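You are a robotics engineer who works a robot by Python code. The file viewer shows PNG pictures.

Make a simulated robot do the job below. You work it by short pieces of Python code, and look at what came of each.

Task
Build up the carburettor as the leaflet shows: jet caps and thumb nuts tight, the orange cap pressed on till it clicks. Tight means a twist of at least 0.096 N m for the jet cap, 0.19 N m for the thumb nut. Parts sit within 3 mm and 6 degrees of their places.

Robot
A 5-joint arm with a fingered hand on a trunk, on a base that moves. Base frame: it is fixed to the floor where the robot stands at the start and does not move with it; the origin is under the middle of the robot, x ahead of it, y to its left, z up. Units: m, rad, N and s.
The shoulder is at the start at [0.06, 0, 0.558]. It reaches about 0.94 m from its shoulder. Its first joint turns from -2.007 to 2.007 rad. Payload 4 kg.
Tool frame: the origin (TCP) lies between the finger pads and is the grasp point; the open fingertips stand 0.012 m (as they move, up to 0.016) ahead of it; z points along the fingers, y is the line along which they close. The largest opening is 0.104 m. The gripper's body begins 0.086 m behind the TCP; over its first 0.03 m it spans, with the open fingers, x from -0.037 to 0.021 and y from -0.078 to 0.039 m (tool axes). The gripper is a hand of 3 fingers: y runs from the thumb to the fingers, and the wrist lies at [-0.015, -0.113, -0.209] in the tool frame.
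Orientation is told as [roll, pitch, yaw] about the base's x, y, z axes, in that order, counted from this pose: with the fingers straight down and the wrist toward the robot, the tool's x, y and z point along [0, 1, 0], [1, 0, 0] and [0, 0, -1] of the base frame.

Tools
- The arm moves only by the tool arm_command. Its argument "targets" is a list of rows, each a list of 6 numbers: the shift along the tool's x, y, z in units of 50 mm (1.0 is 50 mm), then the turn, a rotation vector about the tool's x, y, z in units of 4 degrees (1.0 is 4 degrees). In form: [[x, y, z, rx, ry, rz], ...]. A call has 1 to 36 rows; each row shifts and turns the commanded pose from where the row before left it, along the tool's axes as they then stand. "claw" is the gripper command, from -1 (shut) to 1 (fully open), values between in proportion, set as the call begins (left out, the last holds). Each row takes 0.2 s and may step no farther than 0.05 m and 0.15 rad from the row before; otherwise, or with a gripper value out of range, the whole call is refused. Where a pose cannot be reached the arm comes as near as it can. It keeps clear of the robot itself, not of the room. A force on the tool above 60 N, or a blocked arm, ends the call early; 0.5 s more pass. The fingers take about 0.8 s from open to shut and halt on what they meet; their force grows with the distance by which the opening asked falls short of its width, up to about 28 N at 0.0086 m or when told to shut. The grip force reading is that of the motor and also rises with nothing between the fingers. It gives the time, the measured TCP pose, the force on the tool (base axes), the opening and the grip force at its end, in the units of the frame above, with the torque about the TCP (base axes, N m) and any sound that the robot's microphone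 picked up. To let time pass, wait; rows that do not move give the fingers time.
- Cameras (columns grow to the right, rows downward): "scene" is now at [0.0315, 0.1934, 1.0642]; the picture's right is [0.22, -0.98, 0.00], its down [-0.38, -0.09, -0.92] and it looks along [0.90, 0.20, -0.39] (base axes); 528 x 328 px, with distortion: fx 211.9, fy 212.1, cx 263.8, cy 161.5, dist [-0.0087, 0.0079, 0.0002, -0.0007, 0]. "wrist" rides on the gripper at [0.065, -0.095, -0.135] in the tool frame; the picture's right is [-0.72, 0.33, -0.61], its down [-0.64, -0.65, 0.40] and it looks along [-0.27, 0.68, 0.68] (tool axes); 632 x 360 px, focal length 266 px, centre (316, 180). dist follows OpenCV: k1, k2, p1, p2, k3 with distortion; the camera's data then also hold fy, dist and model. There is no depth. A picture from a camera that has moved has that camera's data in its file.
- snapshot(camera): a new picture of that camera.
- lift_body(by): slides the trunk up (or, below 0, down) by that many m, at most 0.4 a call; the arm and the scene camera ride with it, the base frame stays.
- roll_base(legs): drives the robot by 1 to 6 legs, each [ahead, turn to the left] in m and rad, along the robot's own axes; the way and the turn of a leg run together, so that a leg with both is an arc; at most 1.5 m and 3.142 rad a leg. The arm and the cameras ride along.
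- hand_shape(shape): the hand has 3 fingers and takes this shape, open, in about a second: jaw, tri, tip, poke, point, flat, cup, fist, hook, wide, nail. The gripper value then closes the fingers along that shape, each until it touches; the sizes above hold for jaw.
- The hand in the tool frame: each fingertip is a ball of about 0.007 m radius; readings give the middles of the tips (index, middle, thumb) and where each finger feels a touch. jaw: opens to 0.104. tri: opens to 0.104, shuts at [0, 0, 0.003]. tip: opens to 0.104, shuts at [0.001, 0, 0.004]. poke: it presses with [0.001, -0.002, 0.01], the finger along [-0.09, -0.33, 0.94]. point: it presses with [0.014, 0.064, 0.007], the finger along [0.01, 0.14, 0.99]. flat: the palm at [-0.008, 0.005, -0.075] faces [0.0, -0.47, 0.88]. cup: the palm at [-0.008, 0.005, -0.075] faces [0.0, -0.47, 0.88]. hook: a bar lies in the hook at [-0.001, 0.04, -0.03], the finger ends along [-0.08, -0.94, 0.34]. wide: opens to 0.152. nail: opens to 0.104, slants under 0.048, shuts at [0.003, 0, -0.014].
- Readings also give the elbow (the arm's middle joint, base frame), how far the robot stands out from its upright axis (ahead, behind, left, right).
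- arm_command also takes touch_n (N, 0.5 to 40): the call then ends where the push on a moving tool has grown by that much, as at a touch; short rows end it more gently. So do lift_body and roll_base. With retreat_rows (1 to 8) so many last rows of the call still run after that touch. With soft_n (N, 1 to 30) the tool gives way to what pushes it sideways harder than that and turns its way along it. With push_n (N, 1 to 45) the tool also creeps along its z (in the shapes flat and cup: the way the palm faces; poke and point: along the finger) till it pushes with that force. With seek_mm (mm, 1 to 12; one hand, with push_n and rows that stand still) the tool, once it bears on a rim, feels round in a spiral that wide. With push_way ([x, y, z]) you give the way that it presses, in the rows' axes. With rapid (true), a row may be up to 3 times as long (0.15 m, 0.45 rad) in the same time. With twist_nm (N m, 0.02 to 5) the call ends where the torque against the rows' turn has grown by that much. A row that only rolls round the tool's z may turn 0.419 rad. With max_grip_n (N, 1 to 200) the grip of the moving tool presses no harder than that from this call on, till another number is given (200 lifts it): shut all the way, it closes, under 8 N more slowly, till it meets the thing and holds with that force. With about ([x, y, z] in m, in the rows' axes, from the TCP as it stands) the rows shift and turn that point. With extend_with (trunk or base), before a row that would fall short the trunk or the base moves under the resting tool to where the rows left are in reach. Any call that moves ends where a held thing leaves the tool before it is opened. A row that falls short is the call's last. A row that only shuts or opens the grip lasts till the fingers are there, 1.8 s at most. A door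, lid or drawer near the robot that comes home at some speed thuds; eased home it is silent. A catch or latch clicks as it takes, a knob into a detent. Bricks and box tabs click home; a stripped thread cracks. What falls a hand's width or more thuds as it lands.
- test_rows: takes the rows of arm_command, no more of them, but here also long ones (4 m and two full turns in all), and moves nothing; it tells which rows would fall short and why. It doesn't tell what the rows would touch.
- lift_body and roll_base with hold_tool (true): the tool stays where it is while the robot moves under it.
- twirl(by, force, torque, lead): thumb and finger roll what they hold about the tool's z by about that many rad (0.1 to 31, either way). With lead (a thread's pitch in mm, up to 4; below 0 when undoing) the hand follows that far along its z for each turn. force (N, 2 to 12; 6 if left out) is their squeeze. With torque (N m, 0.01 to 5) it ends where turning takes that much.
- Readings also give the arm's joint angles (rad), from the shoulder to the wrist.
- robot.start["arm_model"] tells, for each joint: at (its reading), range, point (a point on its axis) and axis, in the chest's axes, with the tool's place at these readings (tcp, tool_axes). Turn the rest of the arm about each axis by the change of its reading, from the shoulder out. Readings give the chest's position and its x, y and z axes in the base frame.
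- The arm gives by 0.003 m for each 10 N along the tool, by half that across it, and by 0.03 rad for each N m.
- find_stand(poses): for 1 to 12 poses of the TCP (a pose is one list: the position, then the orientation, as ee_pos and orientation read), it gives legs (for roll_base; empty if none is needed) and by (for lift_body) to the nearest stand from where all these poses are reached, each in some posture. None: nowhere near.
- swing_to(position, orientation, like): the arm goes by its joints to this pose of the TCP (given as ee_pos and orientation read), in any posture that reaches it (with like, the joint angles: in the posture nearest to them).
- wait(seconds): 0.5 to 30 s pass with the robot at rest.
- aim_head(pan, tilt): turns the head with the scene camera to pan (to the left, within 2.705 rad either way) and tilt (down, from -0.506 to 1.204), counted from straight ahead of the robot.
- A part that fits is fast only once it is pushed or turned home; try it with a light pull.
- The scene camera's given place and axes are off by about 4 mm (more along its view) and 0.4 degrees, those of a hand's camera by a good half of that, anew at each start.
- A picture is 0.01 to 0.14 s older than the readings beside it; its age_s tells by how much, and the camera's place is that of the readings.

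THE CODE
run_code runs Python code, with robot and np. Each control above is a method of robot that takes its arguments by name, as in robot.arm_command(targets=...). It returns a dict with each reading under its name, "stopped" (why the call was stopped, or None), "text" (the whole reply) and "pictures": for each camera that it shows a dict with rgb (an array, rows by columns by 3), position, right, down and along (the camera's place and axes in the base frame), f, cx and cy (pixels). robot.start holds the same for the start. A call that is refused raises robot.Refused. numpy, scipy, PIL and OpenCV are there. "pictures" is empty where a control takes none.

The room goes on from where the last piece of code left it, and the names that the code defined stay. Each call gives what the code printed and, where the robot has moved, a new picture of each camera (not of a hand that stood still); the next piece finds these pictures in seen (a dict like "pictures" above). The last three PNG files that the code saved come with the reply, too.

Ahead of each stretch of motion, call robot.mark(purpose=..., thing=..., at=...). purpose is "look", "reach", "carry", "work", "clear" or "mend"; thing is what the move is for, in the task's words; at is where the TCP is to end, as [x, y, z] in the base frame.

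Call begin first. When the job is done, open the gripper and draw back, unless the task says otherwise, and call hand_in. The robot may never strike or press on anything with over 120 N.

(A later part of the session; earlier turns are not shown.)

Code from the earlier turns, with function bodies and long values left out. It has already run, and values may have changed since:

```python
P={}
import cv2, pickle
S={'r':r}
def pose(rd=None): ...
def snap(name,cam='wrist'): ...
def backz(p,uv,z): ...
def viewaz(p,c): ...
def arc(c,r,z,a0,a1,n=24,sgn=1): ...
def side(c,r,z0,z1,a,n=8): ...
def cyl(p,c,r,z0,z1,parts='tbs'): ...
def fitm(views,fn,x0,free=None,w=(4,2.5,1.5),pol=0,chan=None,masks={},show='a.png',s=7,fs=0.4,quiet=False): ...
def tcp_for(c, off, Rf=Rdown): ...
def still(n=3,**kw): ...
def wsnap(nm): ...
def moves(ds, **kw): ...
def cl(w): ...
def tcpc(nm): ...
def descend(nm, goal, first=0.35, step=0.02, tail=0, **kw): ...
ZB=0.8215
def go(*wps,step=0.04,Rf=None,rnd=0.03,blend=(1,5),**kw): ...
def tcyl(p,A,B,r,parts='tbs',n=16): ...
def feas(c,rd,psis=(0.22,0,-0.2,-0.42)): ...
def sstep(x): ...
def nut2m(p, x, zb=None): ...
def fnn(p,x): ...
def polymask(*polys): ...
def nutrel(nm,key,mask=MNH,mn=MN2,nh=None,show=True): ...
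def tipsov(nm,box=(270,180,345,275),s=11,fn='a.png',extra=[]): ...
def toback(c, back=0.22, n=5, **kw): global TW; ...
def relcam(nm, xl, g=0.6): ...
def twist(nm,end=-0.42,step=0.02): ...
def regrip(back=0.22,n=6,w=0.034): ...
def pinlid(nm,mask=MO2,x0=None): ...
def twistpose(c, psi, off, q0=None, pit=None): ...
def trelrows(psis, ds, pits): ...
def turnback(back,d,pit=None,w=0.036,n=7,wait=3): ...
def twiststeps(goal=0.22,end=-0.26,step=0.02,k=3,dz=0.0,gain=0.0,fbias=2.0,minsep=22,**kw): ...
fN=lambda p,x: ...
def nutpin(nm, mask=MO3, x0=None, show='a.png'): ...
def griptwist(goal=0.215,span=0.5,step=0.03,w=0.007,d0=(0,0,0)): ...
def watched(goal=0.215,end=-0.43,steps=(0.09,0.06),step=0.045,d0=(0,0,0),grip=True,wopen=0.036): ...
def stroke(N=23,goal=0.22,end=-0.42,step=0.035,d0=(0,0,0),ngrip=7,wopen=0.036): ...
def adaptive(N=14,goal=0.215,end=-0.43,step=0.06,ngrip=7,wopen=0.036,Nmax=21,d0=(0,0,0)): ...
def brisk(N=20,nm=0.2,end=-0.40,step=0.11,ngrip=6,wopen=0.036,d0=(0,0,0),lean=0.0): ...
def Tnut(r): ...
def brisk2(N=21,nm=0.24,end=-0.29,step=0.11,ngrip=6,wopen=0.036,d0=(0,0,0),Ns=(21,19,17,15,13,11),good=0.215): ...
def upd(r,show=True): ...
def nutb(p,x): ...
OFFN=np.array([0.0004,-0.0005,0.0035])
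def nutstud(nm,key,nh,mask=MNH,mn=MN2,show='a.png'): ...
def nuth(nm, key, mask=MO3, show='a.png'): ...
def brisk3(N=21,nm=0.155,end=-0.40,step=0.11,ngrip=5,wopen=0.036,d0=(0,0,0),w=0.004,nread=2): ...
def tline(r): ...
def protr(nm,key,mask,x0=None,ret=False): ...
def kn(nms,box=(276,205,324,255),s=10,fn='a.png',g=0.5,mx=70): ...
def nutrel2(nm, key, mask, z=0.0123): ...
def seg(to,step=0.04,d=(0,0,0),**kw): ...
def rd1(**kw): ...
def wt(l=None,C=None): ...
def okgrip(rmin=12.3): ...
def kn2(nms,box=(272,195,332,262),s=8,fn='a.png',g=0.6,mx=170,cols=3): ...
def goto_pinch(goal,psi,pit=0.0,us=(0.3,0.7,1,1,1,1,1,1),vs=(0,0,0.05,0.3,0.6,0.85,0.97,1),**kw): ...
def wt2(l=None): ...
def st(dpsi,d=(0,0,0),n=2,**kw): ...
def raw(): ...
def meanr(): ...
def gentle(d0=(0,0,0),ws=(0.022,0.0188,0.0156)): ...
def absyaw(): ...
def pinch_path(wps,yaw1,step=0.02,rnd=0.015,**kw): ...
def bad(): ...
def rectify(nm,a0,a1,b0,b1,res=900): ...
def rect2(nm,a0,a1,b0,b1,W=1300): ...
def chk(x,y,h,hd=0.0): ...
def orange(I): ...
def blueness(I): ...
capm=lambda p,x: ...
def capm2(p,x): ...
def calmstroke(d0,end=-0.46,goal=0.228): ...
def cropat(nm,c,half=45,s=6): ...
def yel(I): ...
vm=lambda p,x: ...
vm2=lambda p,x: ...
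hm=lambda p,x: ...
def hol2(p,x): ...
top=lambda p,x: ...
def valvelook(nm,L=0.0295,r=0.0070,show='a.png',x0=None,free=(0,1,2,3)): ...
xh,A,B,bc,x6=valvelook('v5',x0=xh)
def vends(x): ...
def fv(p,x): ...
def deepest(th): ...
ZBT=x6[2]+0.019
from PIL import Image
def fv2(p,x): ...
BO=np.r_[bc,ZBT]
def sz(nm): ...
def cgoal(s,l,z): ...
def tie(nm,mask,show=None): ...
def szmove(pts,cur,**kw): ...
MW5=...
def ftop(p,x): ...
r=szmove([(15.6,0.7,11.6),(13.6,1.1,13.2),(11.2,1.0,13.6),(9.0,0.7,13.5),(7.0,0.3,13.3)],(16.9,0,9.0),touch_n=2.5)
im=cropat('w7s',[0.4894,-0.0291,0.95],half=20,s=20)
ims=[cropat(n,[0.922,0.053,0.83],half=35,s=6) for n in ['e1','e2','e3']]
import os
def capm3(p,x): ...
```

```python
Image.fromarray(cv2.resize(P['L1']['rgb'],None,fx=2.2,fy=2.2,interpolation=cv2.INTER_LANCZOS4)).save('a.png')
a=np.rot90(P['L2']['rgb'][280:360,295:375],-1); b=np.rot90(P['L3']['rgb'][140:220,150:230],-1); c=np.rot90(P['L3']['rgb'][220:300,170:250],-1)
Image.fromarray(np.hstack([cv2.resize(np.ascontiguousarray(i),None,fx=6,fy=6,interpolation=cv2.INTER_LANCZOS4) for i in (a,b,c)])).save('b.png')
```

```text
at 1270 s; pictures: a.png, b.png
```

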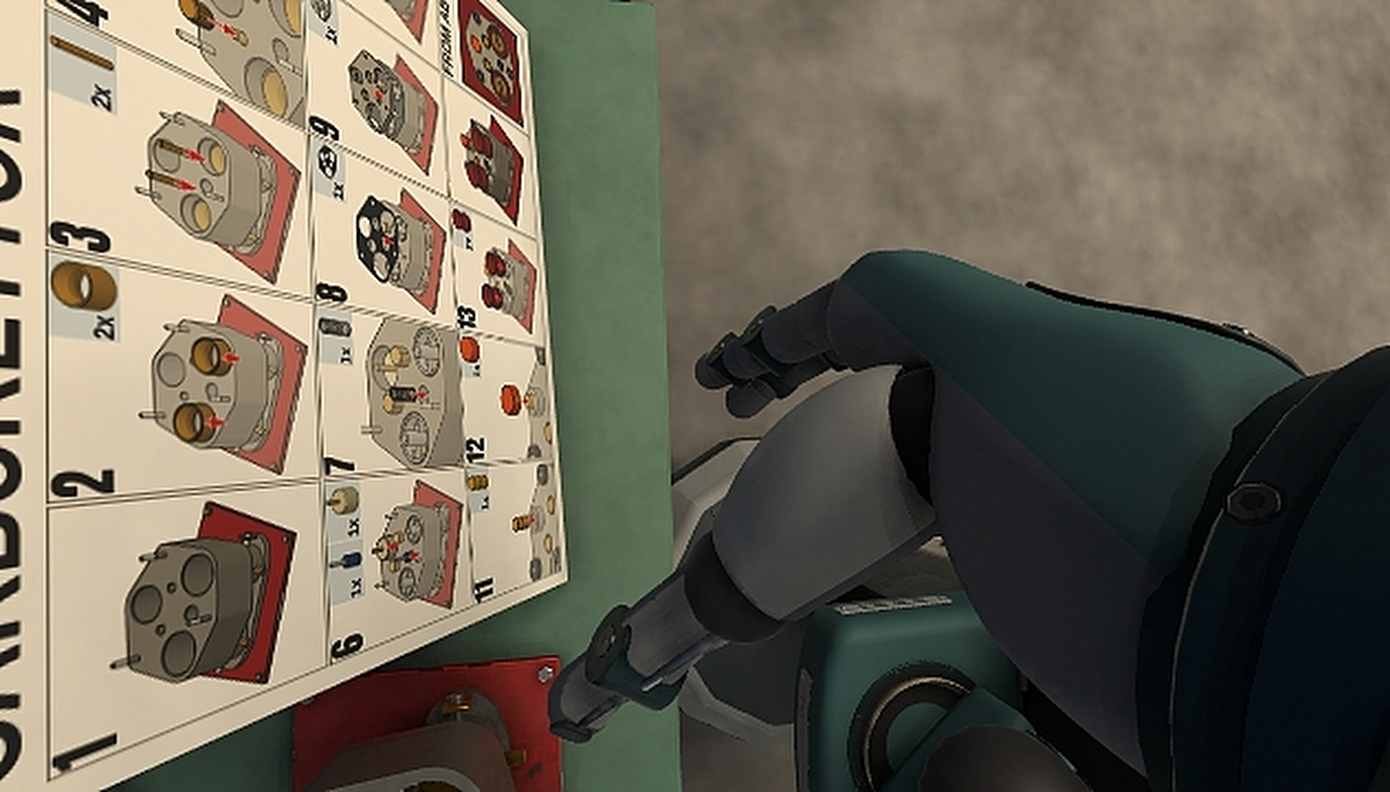

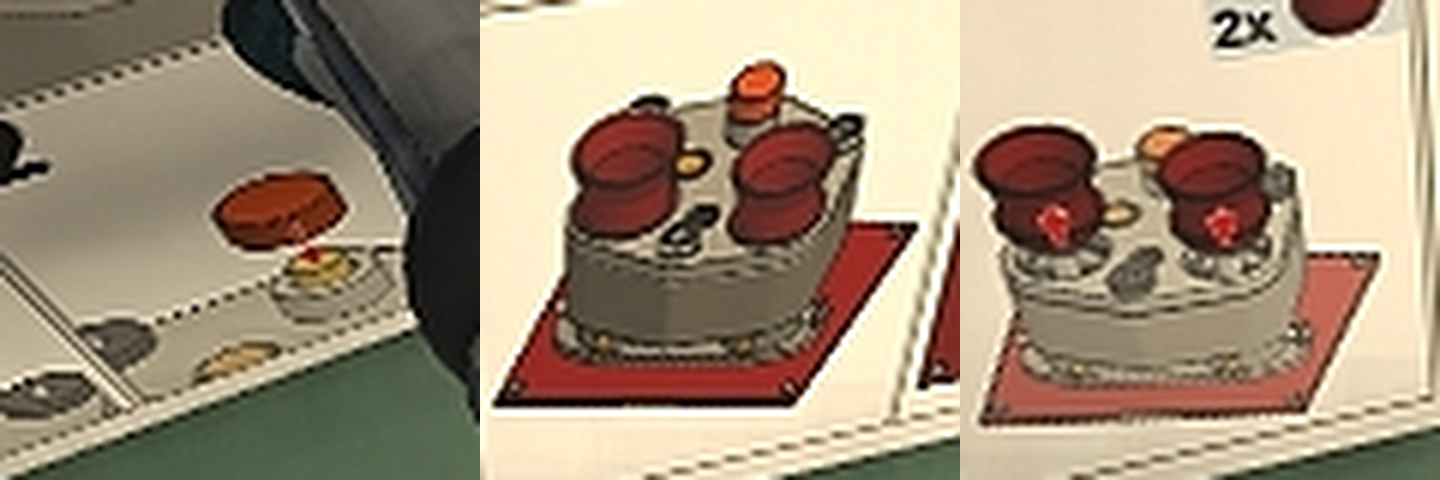

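```python
CAP=np.array([0.9185,0.0533])
gC=tcp_for(np.r_[CAP,ZB+0.0088],OFFN); print(gC, feas(np.r_[CAP,ZB+0.0088],S['r'],(0,)))
robot.mark(purpose='clear',thing='needle valve',at=[0.525,-0.028,0.995])
go([0.497,-0.023,0.985],[0.525,-0.026,0.997],step=0.015,rnd=0.012,claw=cl(0.038))
wsnap('x0')
Image.fromarray(cropat('x0',BO,half=40,s=12)).save('a.png')
```

```text
[0.9189 0.0528 0.8338] [(0, [0.12, 1.42, 0.59, 0.49, -0.0], np.float64(0.0), np.float64(0.35))]
t 1271.3 pos [0.5249, -0.0278, 0.9952] ori [0.001, 0.001, -0.421] F [0.9, -0.1, 1.0] T [-0.02, -0.02, -0.02] w 0.038 g 0.1 stop None
   err [-0.1 -1.8 -1.8] [ 0.0013  0.0005 -0.0066]
at 1271 s; pictures: scene, wrist, a.png
```

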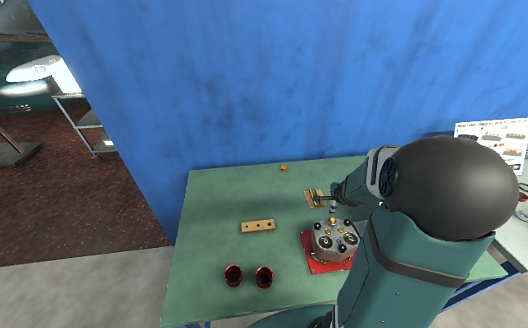

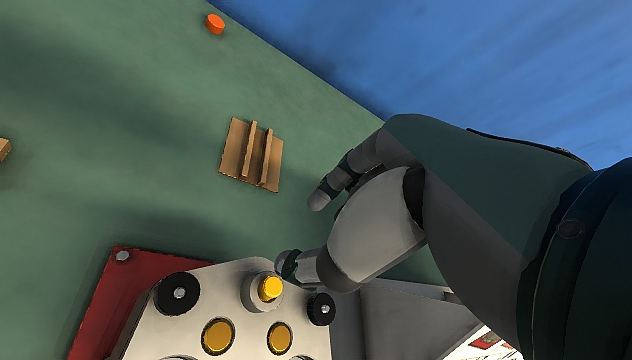

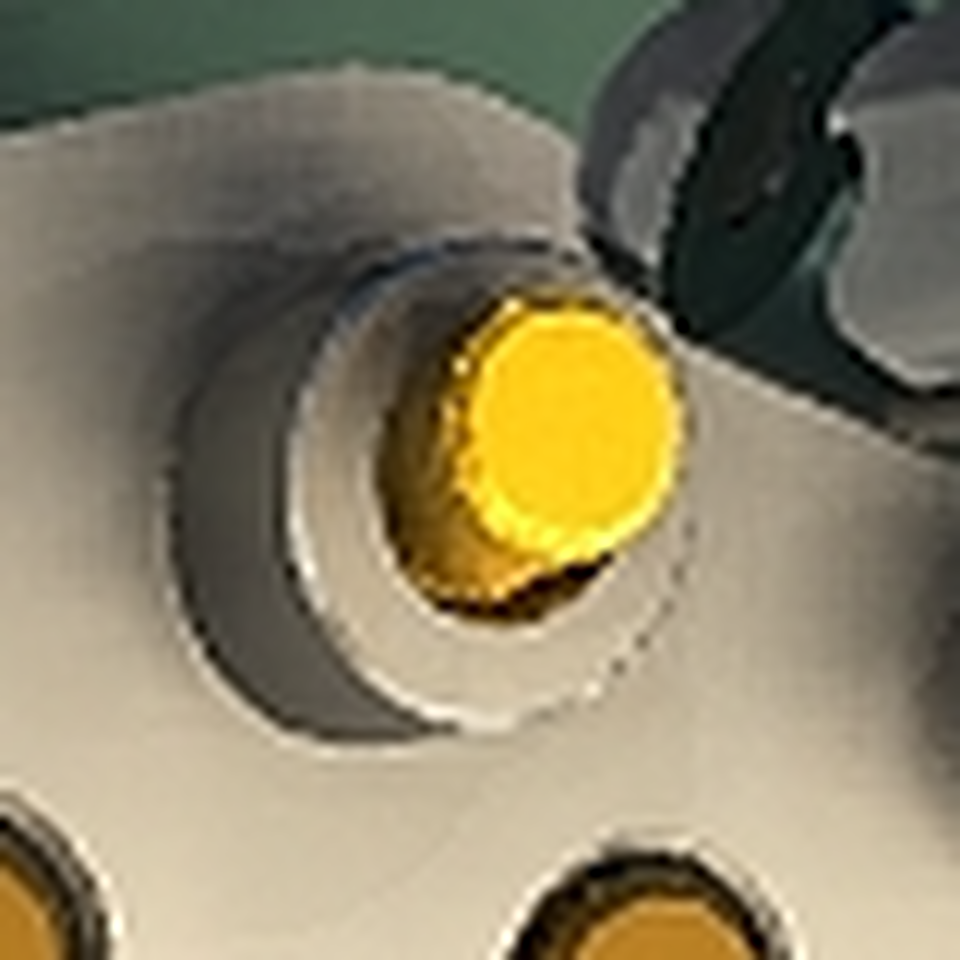

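```python
MX0=polymask([(273,262),(279,252),(294,247),(325,238),(330,205),(305,200),(340,155),(420,110),(631,110),(631,359),(360,290),(290,284),(275,272)])
print(tie('x0',MX0,show=None))
bm=lambda p,x: [arc(x[:2],x[3],x[2],0,360,36)]+cyl(p,x[:2],x[3],x[4],x[2]-0.0005,'bs')
xb=fitm(['x0'],bm,np.r_[bc,ZBT,0.0137,0.9304],free=[0,1,2,3],masks={'x0':MX0},show='b.png',s=14)
vm=lambda p,x: cyl(p,x[:2],x[3],x[2]-0.004,x[2],'tn')
for z in (0.008,0.011):
    xv=fitm(['x0'],vm,np.r_[bc,ZBT+z,0.0072],free=[0,1,3],masks={'x0':MX0},show='c.png',s=14)
    print((xv[:3]-np.r_[xb[:3]])*1000)
for n in ['x0']:
    for z in (6,7,8,9,10,11,12): print(z,(backz(P[n],[(272.3,286.4)],xb[2]+z/1000)[0]-xb[:3])*1000)
```

```text
fit [425.4 -28.1 931.9  -1.8   0.    0. ] med 0.31 n 166
yaw,roll,pitch [-1.03  0.    0.  ]
[-0.001   0.0001 -0.0015]
fit [489.3 -29.  946.8  13.6 930.4] med 0.21 n 72
fit [490.6 -28.4 956.8   7. ] med 0.29 n 49
[ 1.2965  0.5756 10.0136]
fit [490.  -26.8 959.8   6.9] med 0.27 n 47
[ 0.7505  2.2216 13.0136]
6 [ 2.0935 -0.9239  6.    ]
7 [ 1.9115 -0.3708  7.    ]
8 [1.7295 0.1823 8.    ]
9 [1.5474 0.7353 9.    ]
10 [ 1.3654  1.2884 10.    ]
11 [ 1.1834  1.8415 11.    ]
12 [ 1.0013  2.3946 12.    ]
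at 1271 s; pictures: b.png, c.png
```

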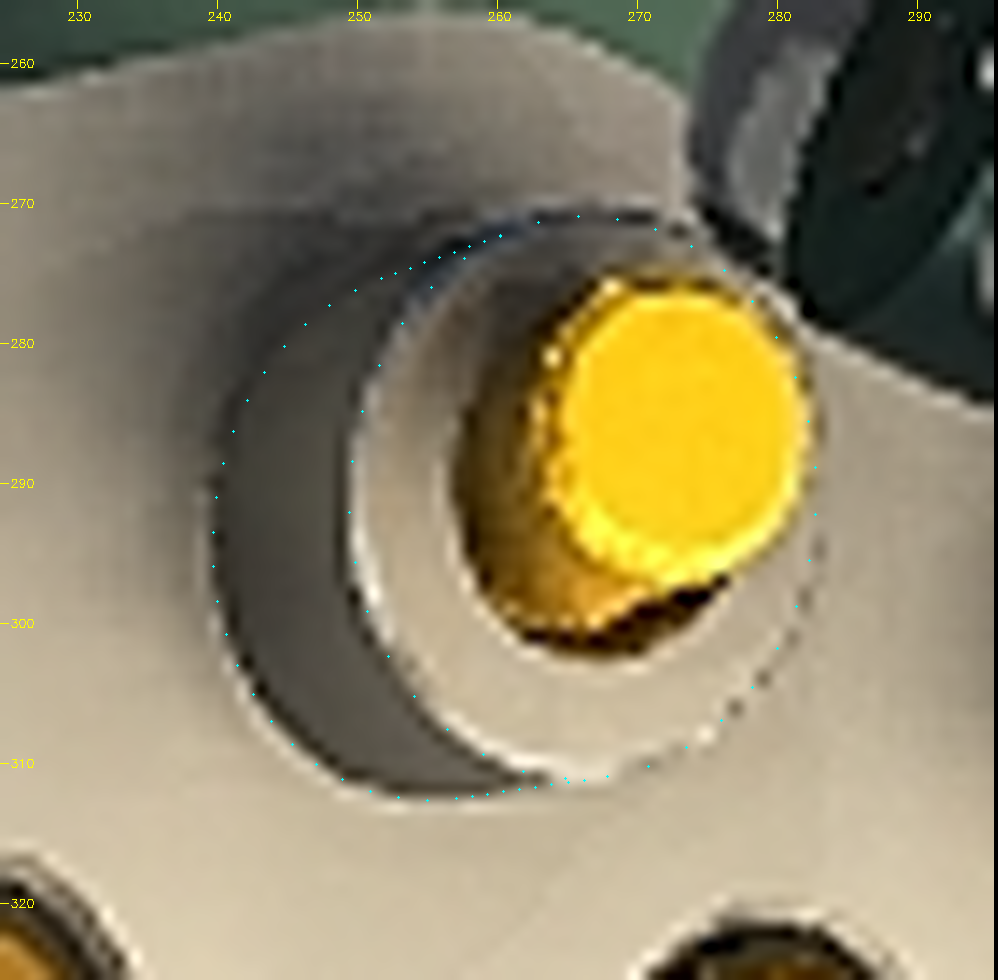

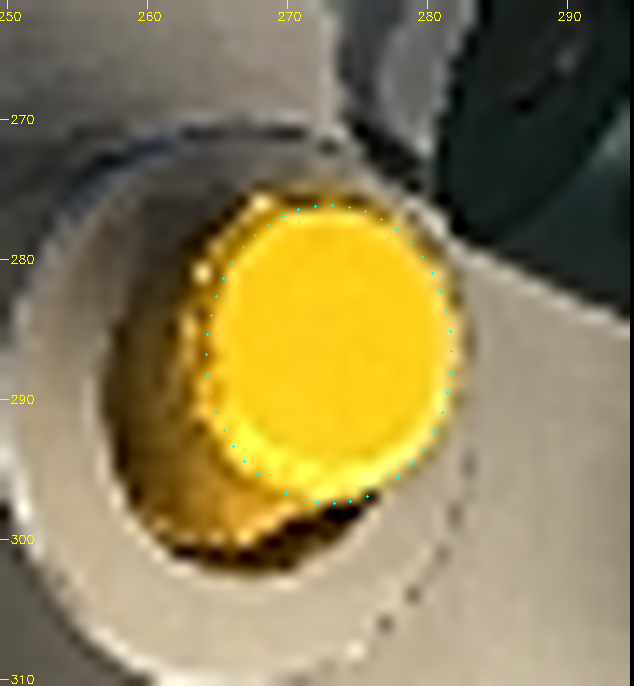

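```python
robot.mark(purpose='reach',thing='orange cap',at=gC.tolist())
go([0.70,0.012,0.985],[0.9140,0.0525,0.925],[0.9165,0.0528,0.870],step=0.035,rnd=0.04)
wsnap('x1')
MX1=MX0
x=fitm(['x1'],capm3,[0.9185,0.0533,0.0139,ZB,ZB+0.015],free=[0,1,2,4],w=(5,3,1.5),masks={'x1':MX1},show='b.png',s=10); print(tcpc('x1'),S['r']['fingertips'])
```

```text
t 1274.7 pos [0.917, 0.0562, 0.8714] ori [0.004, -0.002, -0.121] F [0.2, -0.3, -0.7] T [-0.02, -0.03, 0.04] w 0.0382 g 0.0 stop None
   err [0.5 3.4 1.4] [ 0.0037 -0.0025 -0.003 ]
fit [920.1  53.1  14.  821.5 836.4] med 0.16 n 51
[0.9168 0.0558 0.8719] [[0.0002, 0.0261, 0.0039], [-0.0096, -0.004, -0.0474], [-0.0006, -0.0271, 0.003]]
at 1275 s; pictures: scene, wrist, b.png
```

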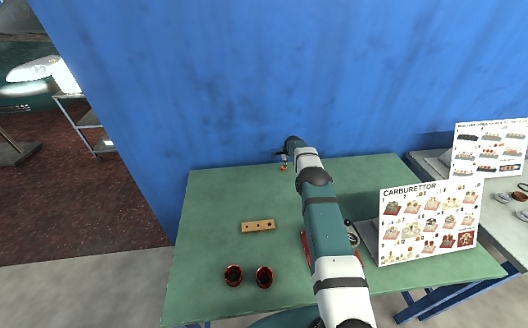

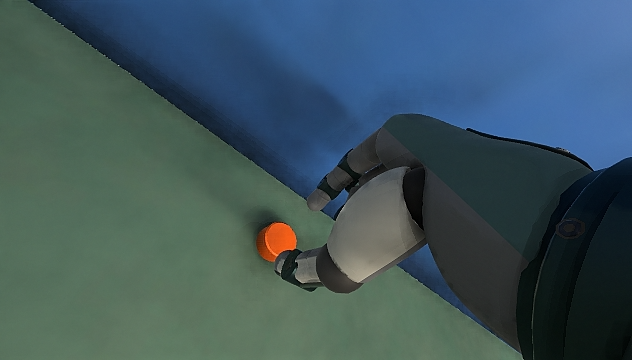

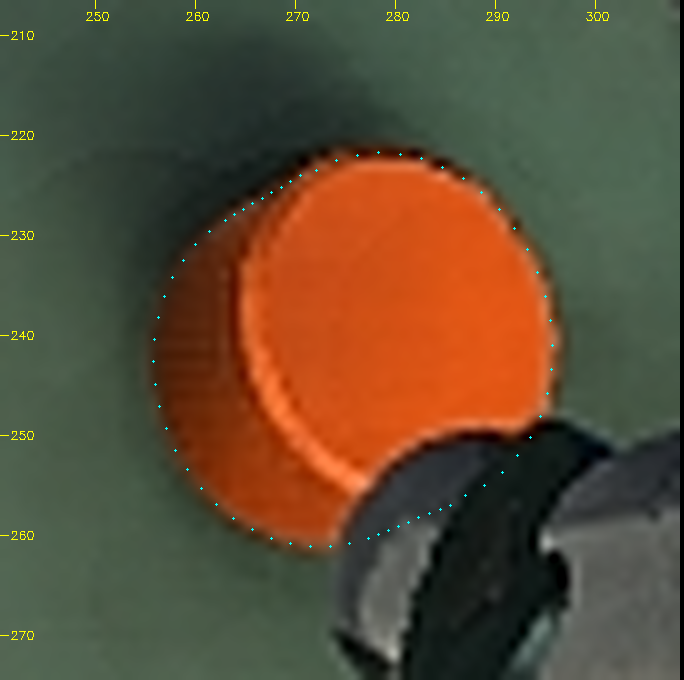

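```python
CAP=np.array([0.9201,0.0531])
gC=tcp_for(np.r_[CAP,ZB+0.0088],OFFN); print(gC-tcpc('x1'))
robot.mark(purpose='reach',thing='orange cap',at=gC.tolist())
descend('x1',gC,first=0.5,step=0.012,touch_n=5)
wsnap('x2')
x=fitm(['x2'],capm3,[*CAP,0.014,ZB,ZB+0.015],free=[0,1,2],w=(5,3,1.5),masks={'x2':MX0},show='b.png',s=10)
tp,tR=pose(P['x2']['rd']); print(tcpc('x2'),'cap centre in tool',tR.T@(np.r_[x[:2],ZB+0.0075]-tcpc('x2'))*1000)
```

```text
[ 0.0037 -0.0031 -0.0381]
t 1276.7 pos [0.9202, 0.0513, 0.8349] ori [0.002, -0.003, -0.121] F [-1.0, -0.7, 0.3] T [0.04, -0.02, -0.01] w 0.0382 g 0.0 stop None
fit [919.   52.6  14.  821.5 836.5] med 0.1 n 46
[0.9201 0.0518 0.8349] cap centre in tool [ 0.5953 -1.1852  5.9255]
at 1277 s; pictures: scene, wrist, b.png
```

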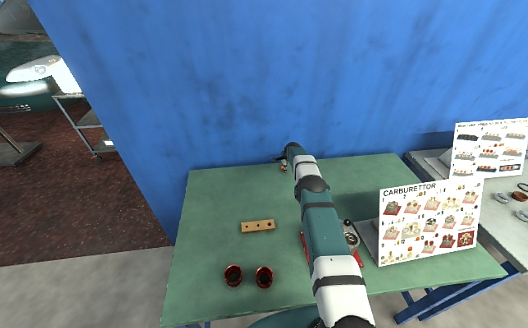

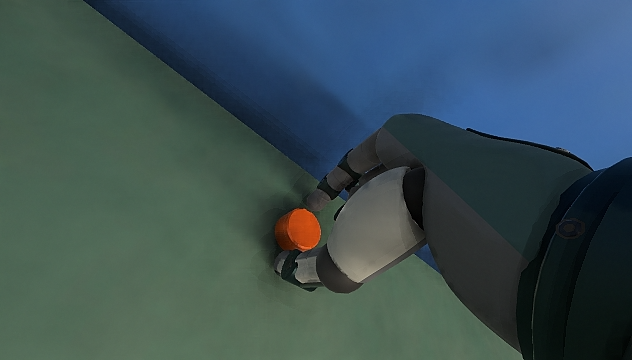

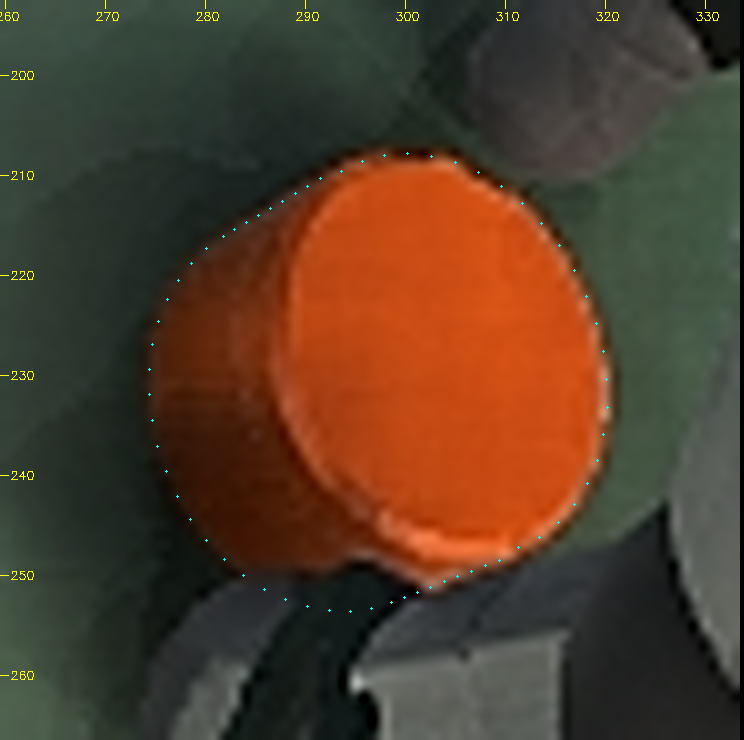

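```python
r=moves([[0,0,-0.0012],[0,0,0],[0,0,0],[0,0,0]],claw=cl(0.0225),max_grip_n=7); print(r['fingertips'],r.get('touch'))
wsnap('x3')
MX3=polymask([(276,255),(281,243),(294,238),(305,241),(326,236),(330,205),(340,155),(420,110),(631,110),(631,359),(360,290),(290,280),(277,268)])
x=fitm(['x3'],capm3,[0.919,0.0526,0.014,ZB,ZB+0.015],free=[0,1,2],w=(4,2.5,1.5),masks={'x3':MX3},show='b.png',s=10)
tp,tR=pose(P['x3']['rd']); print(tcpc('x3'),'cap centre in tool',tR.T@(np.r_[x[:2],ZB+0.0075]-tcpc('x3'))*1000)
```

```text
t 1278.0 pos [0.9205, 0.0527, 0.8323] ori [0.002, -0.002, -0.121] F [0.6, -0.4, -1.2] T [-0.01, 0.03, 0.03] w 0.0249 g 7.1 stop None
[[0.0001, 0.0156, 0.0034], [-0.0089, -0.0038, -0.0505], [0.0002, -0.0201, 0.0034]] [[0.0014, 0.012, 0.0038], None, [0.0, -0.0144, 0.0015]]
fit [920.2  53.7  14.1 821.5 836.5] med 0.1 n 42
[0.9208 0.0527 0.8324] cap centre in tool [ 0.9162 -0.7192  3.3808]
at 1278 s; pictures: scene, wrist, b.png
```

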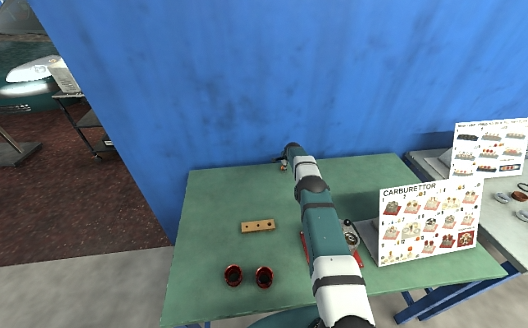

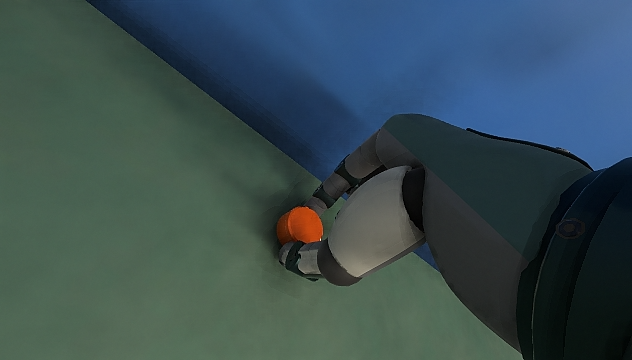

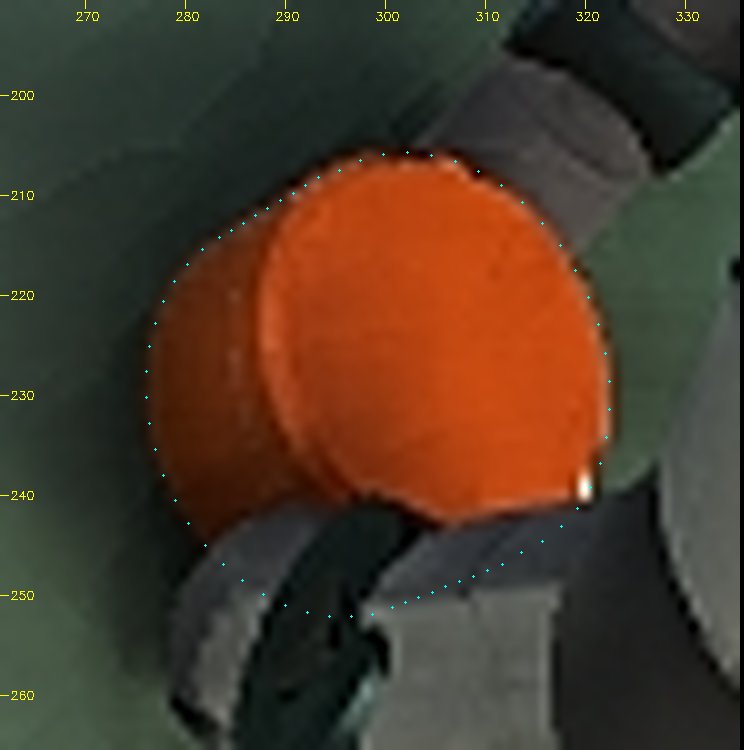

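```python
OFFK=np.array([0.0009,-0.0007,0.0109])   # cap's bottom centre in the tool frame
VT=np.array([0.4894+0.0008,-0.0291+0.0004,0.9568])
gK=tcp_for(VT,OFFK); print(gK)
robot.mark(purpose='carry',thing='orange cap',at=(gK-[0,0,0.010]).tolist())
p0=pose()[0]
go(p0+[-0.002,0,0.05],[0.70,0.012,0.99],[gK[0]+0.004,gK[1]+0.001,1.008],[gK[0],gK[1]+0.001,gK[2]+0.016],step=0.033,rnd=0.035)
print(S['r']['fingertips'],S['r'].get('touch'))
wsnap('x4')
kn2(['x3','x4'],box=(245,190,335,290),s=8,cols=2,mx=240,g=0.8)
```

```text
[ 0.4904 -0.0298  0.9677]
t 1282.1 pos [0.4901, -0.0287, 0.9847] ori [-0.004, 0.001, -0.453] F [-0.3, 0.2, -0.9] T [-0.03, 0.0, 0.0] w 0.0244 g 6.6 stop None
   err [-0.3291  0.1169  1.    ] [-0.0032  0.0027  0.0035]
[[0.0001, 0.0156, 0.0034], [-0.0094, -0.0027, -0.0594], [0.0002, -0.0201, 0.0034]] [[0.0008, 0.012, 0.0029], None, [0.0018, -0.0152, 0.0009]]
at 1282 s; pictures: scene, wrist, a.png
```

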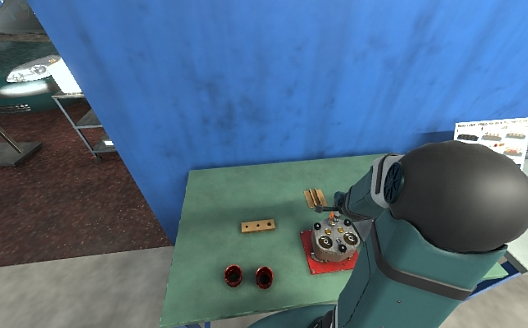

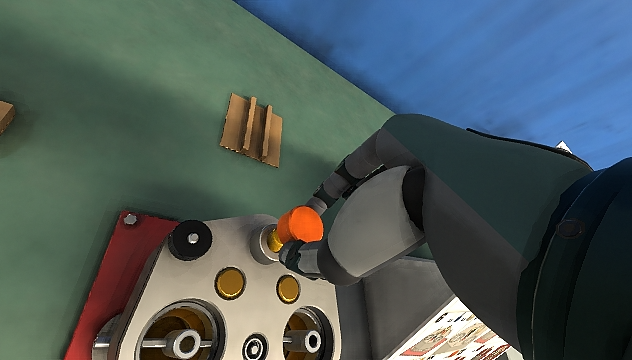

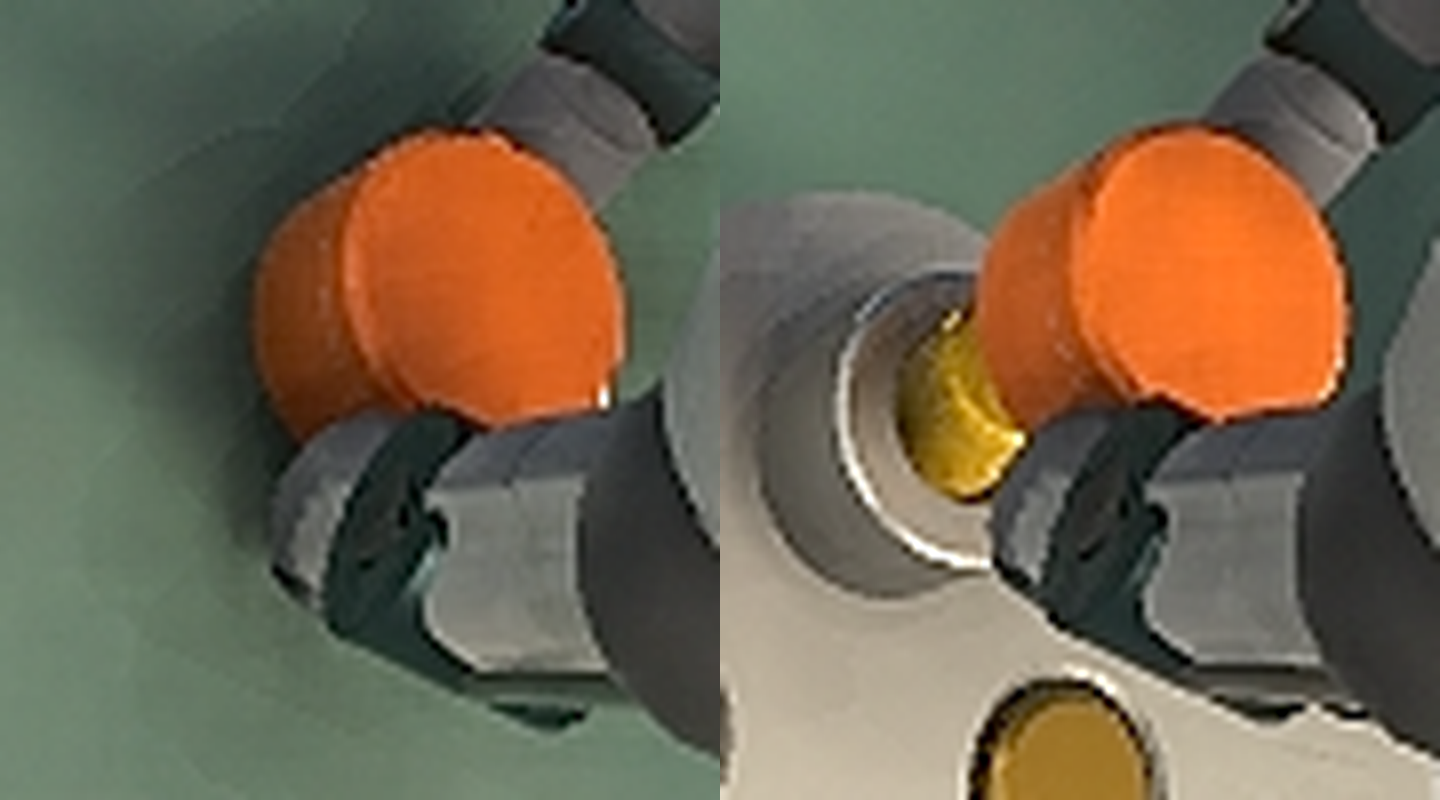

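```python
MK=MX3|polymask([(274,228),(280,212),(300,203),(322,225),(322,245),(280,248)])
def capheld(p,x):
    A=np.array(x[:3]); a=np.array([x[3],x[4],0.1]); a/=np.linalg.norm(a); B=A-x[6]*a
    o=tcyl(p,A-0.0003*a,B,x[5]-0.0003,'t')+tcyl(p,A-0.001*a,B,x[5],'bs',24)
    return o
def caplook(nm,held=True,x0=None,free=(0,1,2,3,4),mask=None,show='b.png',mlid=None):
    d=tie(nm,MK if mlid is None else mlid); t0=tcpc(nm); tp,tR=pose(P[nm]['rd'])
    A0=t0+tR@np.array([0.0009,-0.0007,-0.0041])
    x=fitm([nm],capheld,np.r_[A0,0,0,0.0140,0.015] if x0 is None else x0,free=list(free),w=(3,2,1.2),masks={nm:MX3 if mask is None else mask},show=show,s=14)
    a=np.array([x[3],x[4],0.1]); a/=np.linalg.norm(a); B=x[:3]-x[6]*a
    print('tie',d*1000,'tcp',t0,'top-boss',((x[:3]-BO2)*1000).round(1),'bottom-boss',((B-BO2)*1000).round(1),'tilt',np.degrees(a[:2]).round(1),'top in tool',(tR.T@(x[:3]-t0)*1000).round(1))
    return x
BO2=np.array([0.4893,-0.0290,0.9468])
x=caplook('x4'); x=caplook('x4',free=(0,1,3,4))
bm2=lambda p,x: [arc(x[:2],x[3],x[2],0,360,36)]+cyl(p,x[:2],x[3],x[4],x[2]-0.0005,'bs')
xb=fitm(['x4'],bm2,np.r_[BO2,0.0137,0.9304],free=[0,1,2],masks={'x4':MK},show='c.png',s=14)
```

```text
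fit [424.  -27.5 931.6  -1.8   0.    0. ] med 0.2 n 194
yaw,roll,pitch [-1.03  0.    0.  ]
fit [489.3 -28.6 988.2  -7.   -2.1  14.   15. ] med 0.12 n 38
tie [ 0.4394 -0.4929 -1.1632] tcp [ 0.4903 -0.0298  0.9835] top-boss [ 0.   0.4 41.4] bottom-boss [ 1.1  0.7 26.5] tilt [-4.  -1.2] top in tool [ 0.6 -1.4 -4.8]
fit [424.4 -28.  930.4  -1.8   0.    0. ] med 0.2 n 194
yaw,roll,pitch [-1.03  0.    0.  ]
fit [489.6 -28.8 987.6  -8.7   0.4  14.   15. ] med 0.13 n 38
tie [ 0.0011 -0.0069 -0.0087] tcp [ 0.4903 -0.0298  0.9835] top-boss [ 0.3  0.2 40.8] bottom-boss [ 1.6  0.1 25.8] tilt [-5.   0.2] top in tool [ 0.5 -1.1 -4.1]
fit [489.4 -29.1 946.7  13.7 930.4] med 0.18 n 50
at 1282 s; pictures: b.png, c.png
```

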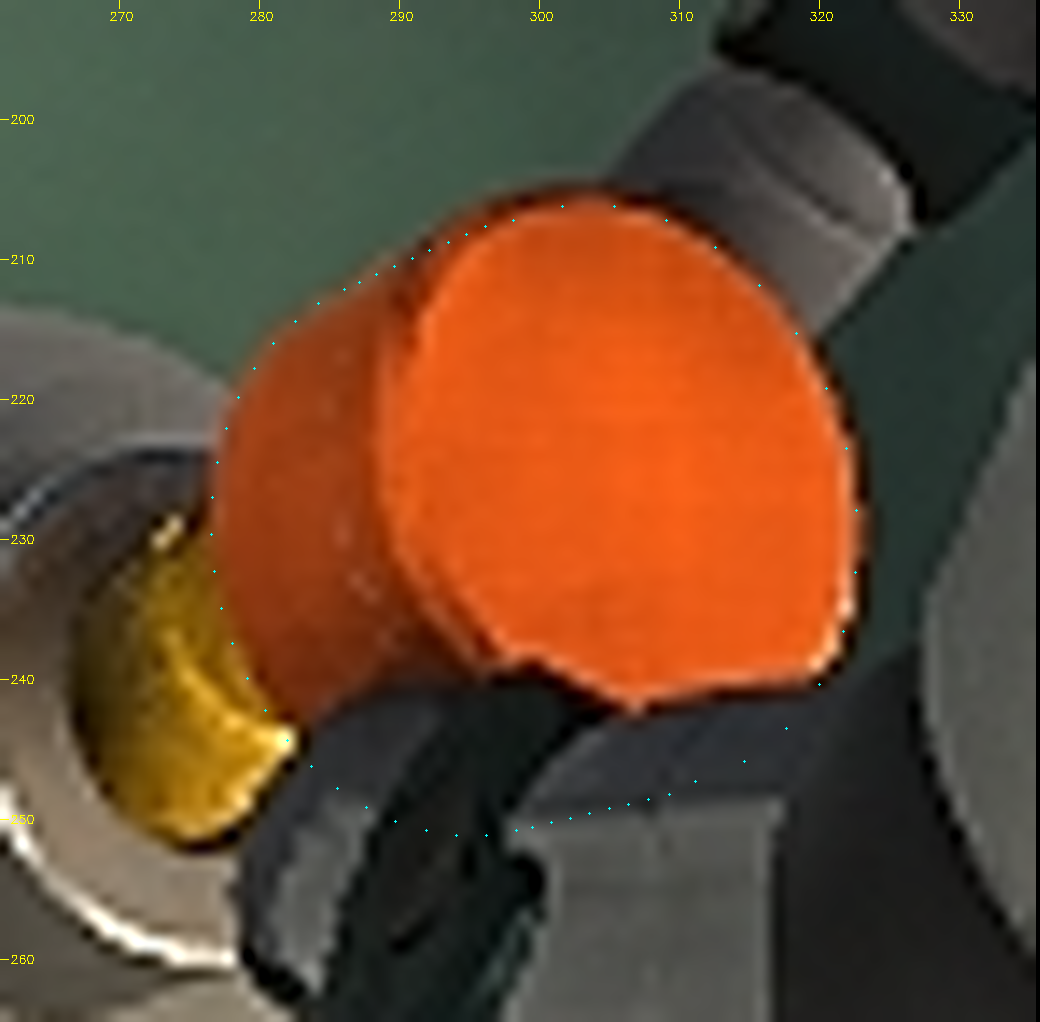

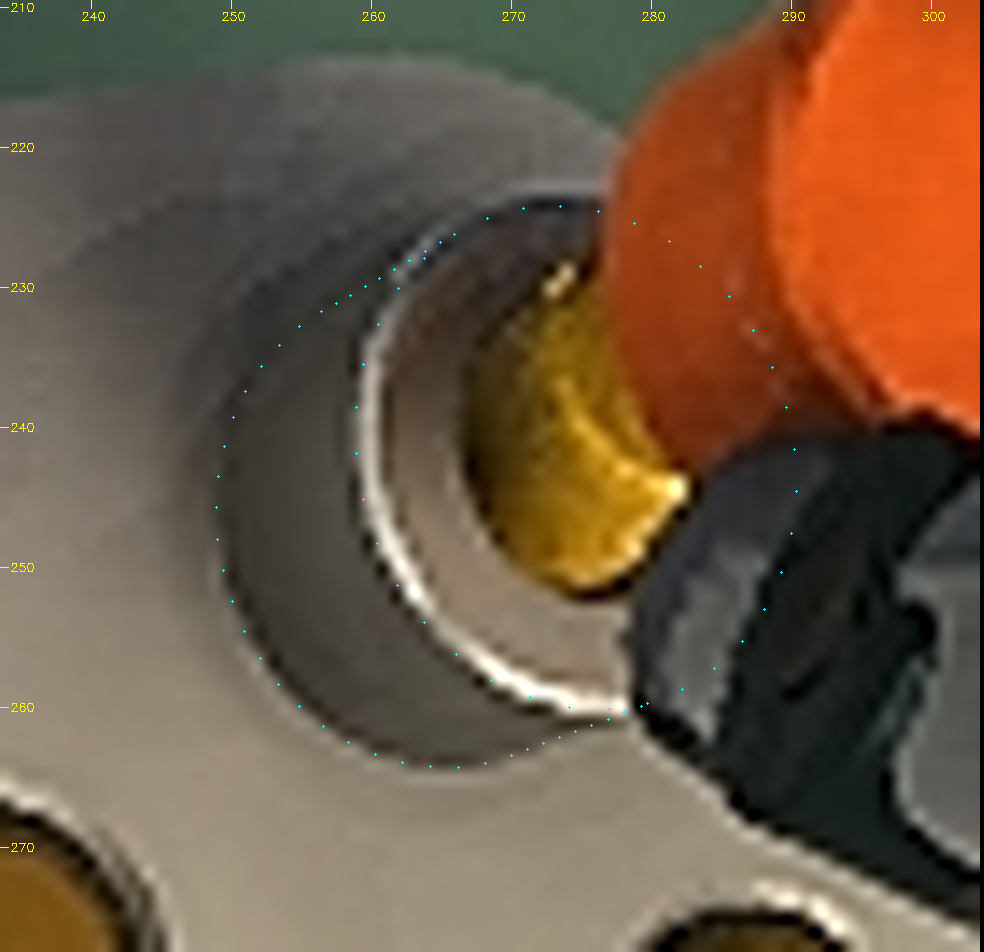

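```python
robot.mark(purpose='carry',thing='orange cap',at=[0.4898,-0.0298,0.9577])
moves([[-0.0002,0,-0.004],[-0.0002,0,-0.006],[0,0,-0.0035]],touch_n=3)
wsnap('x5'); x=caplook('x5',free=(0,1,3,4)); print(S['r'].get('touch'))
```

```text
t 1283.2 pos [0.49, -0.0291, 0.971] ori [-0.004, 0.001, -0.453] F [0.7, -0.5, -0.7] T [-0.01, 0.01, 0.0] w 0.0244 g 6.8 stop None
fit [424.5 -27.3 931.2  -1.8   0.    0. ] med 0.19 n 159
yaw,roll,pitch [-1.03  0.    0.  ]
fit [488.9 -29.1 974.9  -7.4   0.9  14.   15. ] med 0.11 n 37
tie [-0.0715 -0.6644 -0.8156] tcp [ 0.4895 -0.03    0.9708] top-boss [-0.4 -0.1 28.1] bottom-boss [ 0.7 -0.3 13.1] tilt [-4.2  0.5] top in tool [ 0.5 -0.9 -4.1]
[[0.0013, 0.0117, 0.0029], None, [0.001, -0.0142, 0.0009]]
at 1283 s; pictures: scene, wrist, b.png
```

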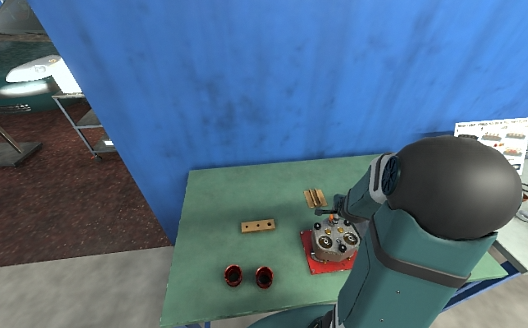

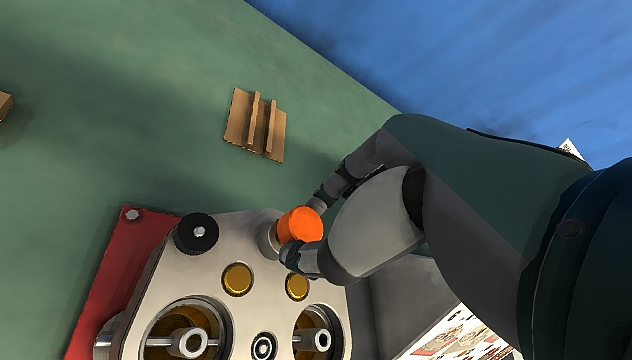

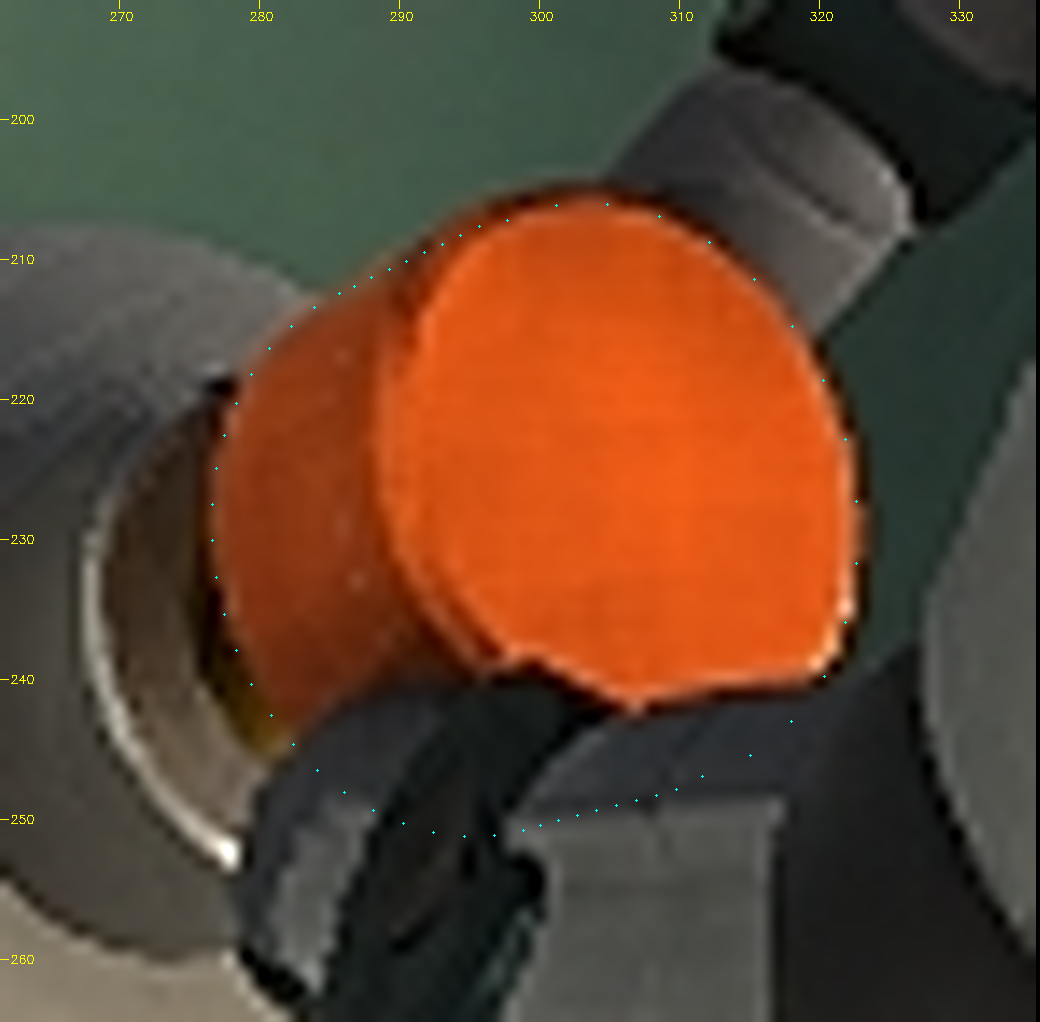

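```python
r=moves([[0.0003,0.0007,-0.001]]+[[0,0,-0.0012]]*11,touch_n=2.5)
print(r['fingertips'],r.get('touch'))
wsnap('x6'); x=caplook('x6',free=(0,1,2,3,4))
```

```text
t 1285.9 pos [0.4901, -0.0289, 0.9562] ori [-0.003, 0.001, -0.453] F [0.6, -0.2, 1.3] T [0.0, 0.04, -0.01] w 0.019 g 0.7 stop None
[[0.0, 0.0168, 0.0049], [-0.0097, -0.0038, -0.0491], [0.0002, -0.0201, 0.0034]] [[0.0001, 0.0122, 0.0045], None, [0.0, -0.0138, 0.0024]]
fit [424.1 -27.9 929.6  -1.8   0.    0. ] med 0.22 n 139
yaw,roll,pitch [-1.03  0.    0.  ]
fit [488.1 -28.5 966.2  -2.8  -5.3  14.   15. ] med 0.08 n 37
tie [ 0.2978 -0.1062  0.7837] tcp [ 0.4901 -0.0294  0.9576] top-boss [-1.2  0.5 19.4] bottom-boss [-0.7  1.3  4.4] tilt [-1.6 -3.1] top in tool [-0.1 -2.1 -8.6]
at 1286 s; pictures: scene, wrist, b.png
```

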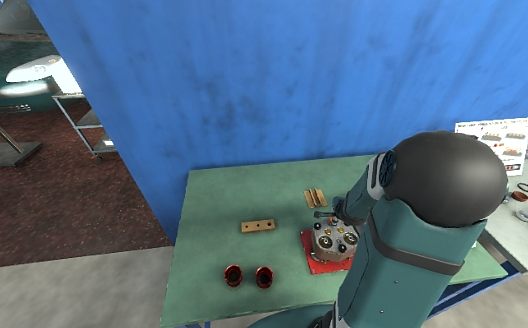

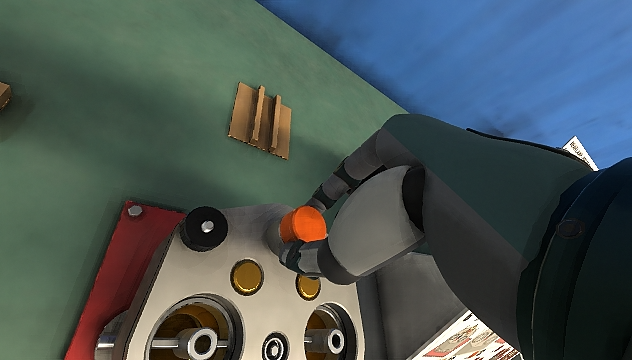

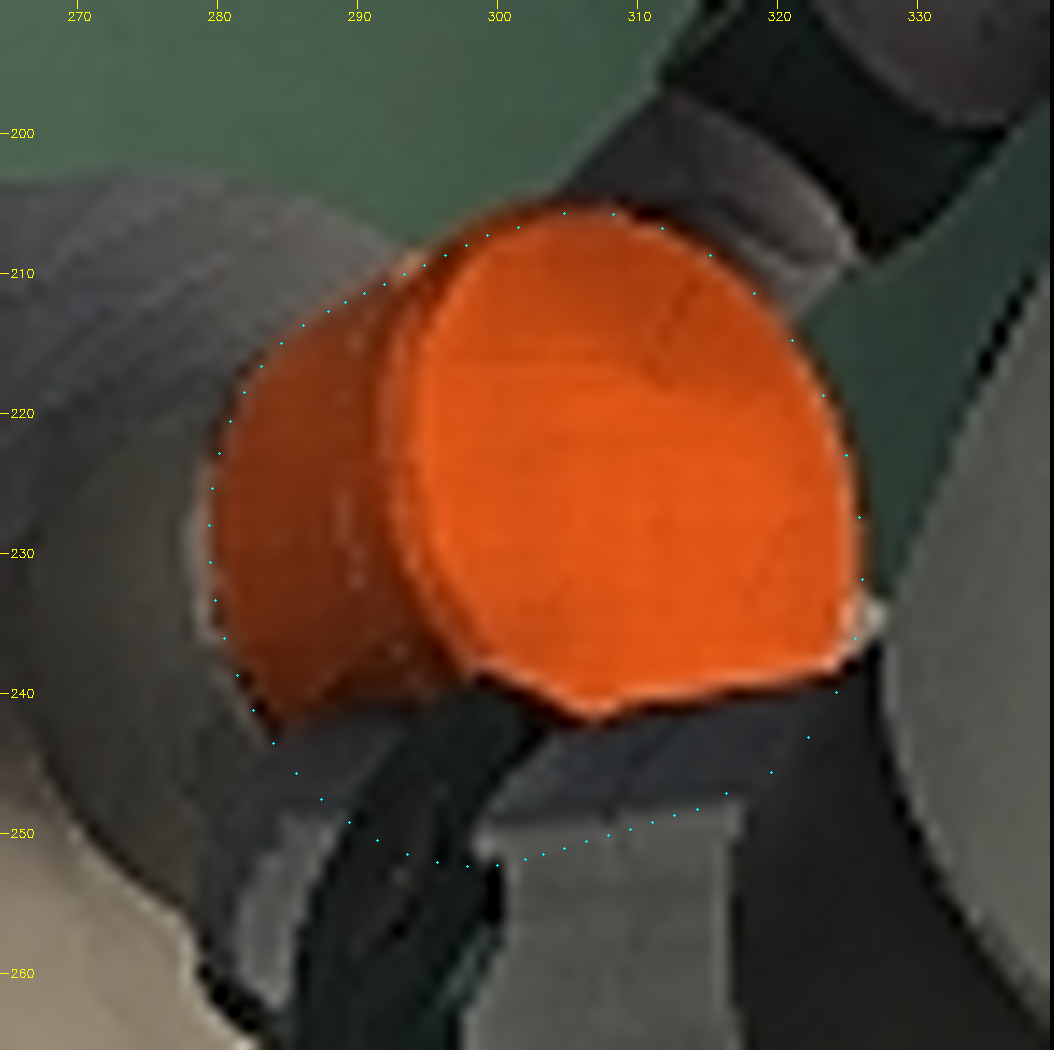

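```python
robot.mark(purpose='clear',thing='orange cap',at=[0.490,-0.029,0.995])
r=still(2,claw=cl(0.040))
moves([[0,0,0.006],[0,0,0.013],[0,0,0.013],[0,0,0.007]])
wsnap('x7')
MX7=polymask([(273,262),(279,252),(294,247),(325,238),(330,212),(305,212),(305,200),(340,155),(420,110),(631,110),(631,359),(360,290),(290,284),(275,272)])
A0=BO2+[0,0,0.0185]
x=caplook('x7',x0=np.r_[A0,0,0,0.014,0.015],mask=MX7,mlid=MX7)
Image.fromarray(cropat('x7',BO2+[0,0,0.005],half=40,s=12)).save('a.png')
```

```text
t 1287.2 pos [0.4901, -0.0289, 0.9558] ori [-0.003, 0.001, -0.453] F [0.9, 0.1, -0.3] T [0.0, 0.02, 0.02] w 0.0392 g 0.1 stop None
t 1288.4 pos [0.4899, -0.0291, 0.9963] ori [-0.004, 0.001, -0.453] F [-0.2, 0.3, 0.8] T [-0.01, -0.03, 0.05] w 0.0392 g 0.0 stop None
fit [424.4 -27.3 932.4  -1.8   0.    0. ] med 0.24 n 193
yaw,roll,pitch [-1.03  0.    0.  ]
fit [488.1 -29.  966.1  -2.2  -9.6  14.   15. ] med 0.21 n 46
tie [-0.0292 -0.711  -1.9815] tcp [ 0.4894 -0.0298  0.9947] top-boss [-1.2 -0.  19.3] bottom-boss [-0.9  1.4  4.4] tilt [-1.3 -5.5] top in tool [ 0.2 -1.5 28.6]
at 1288 s; pictures: scene, wrist, b.png, a.png
```

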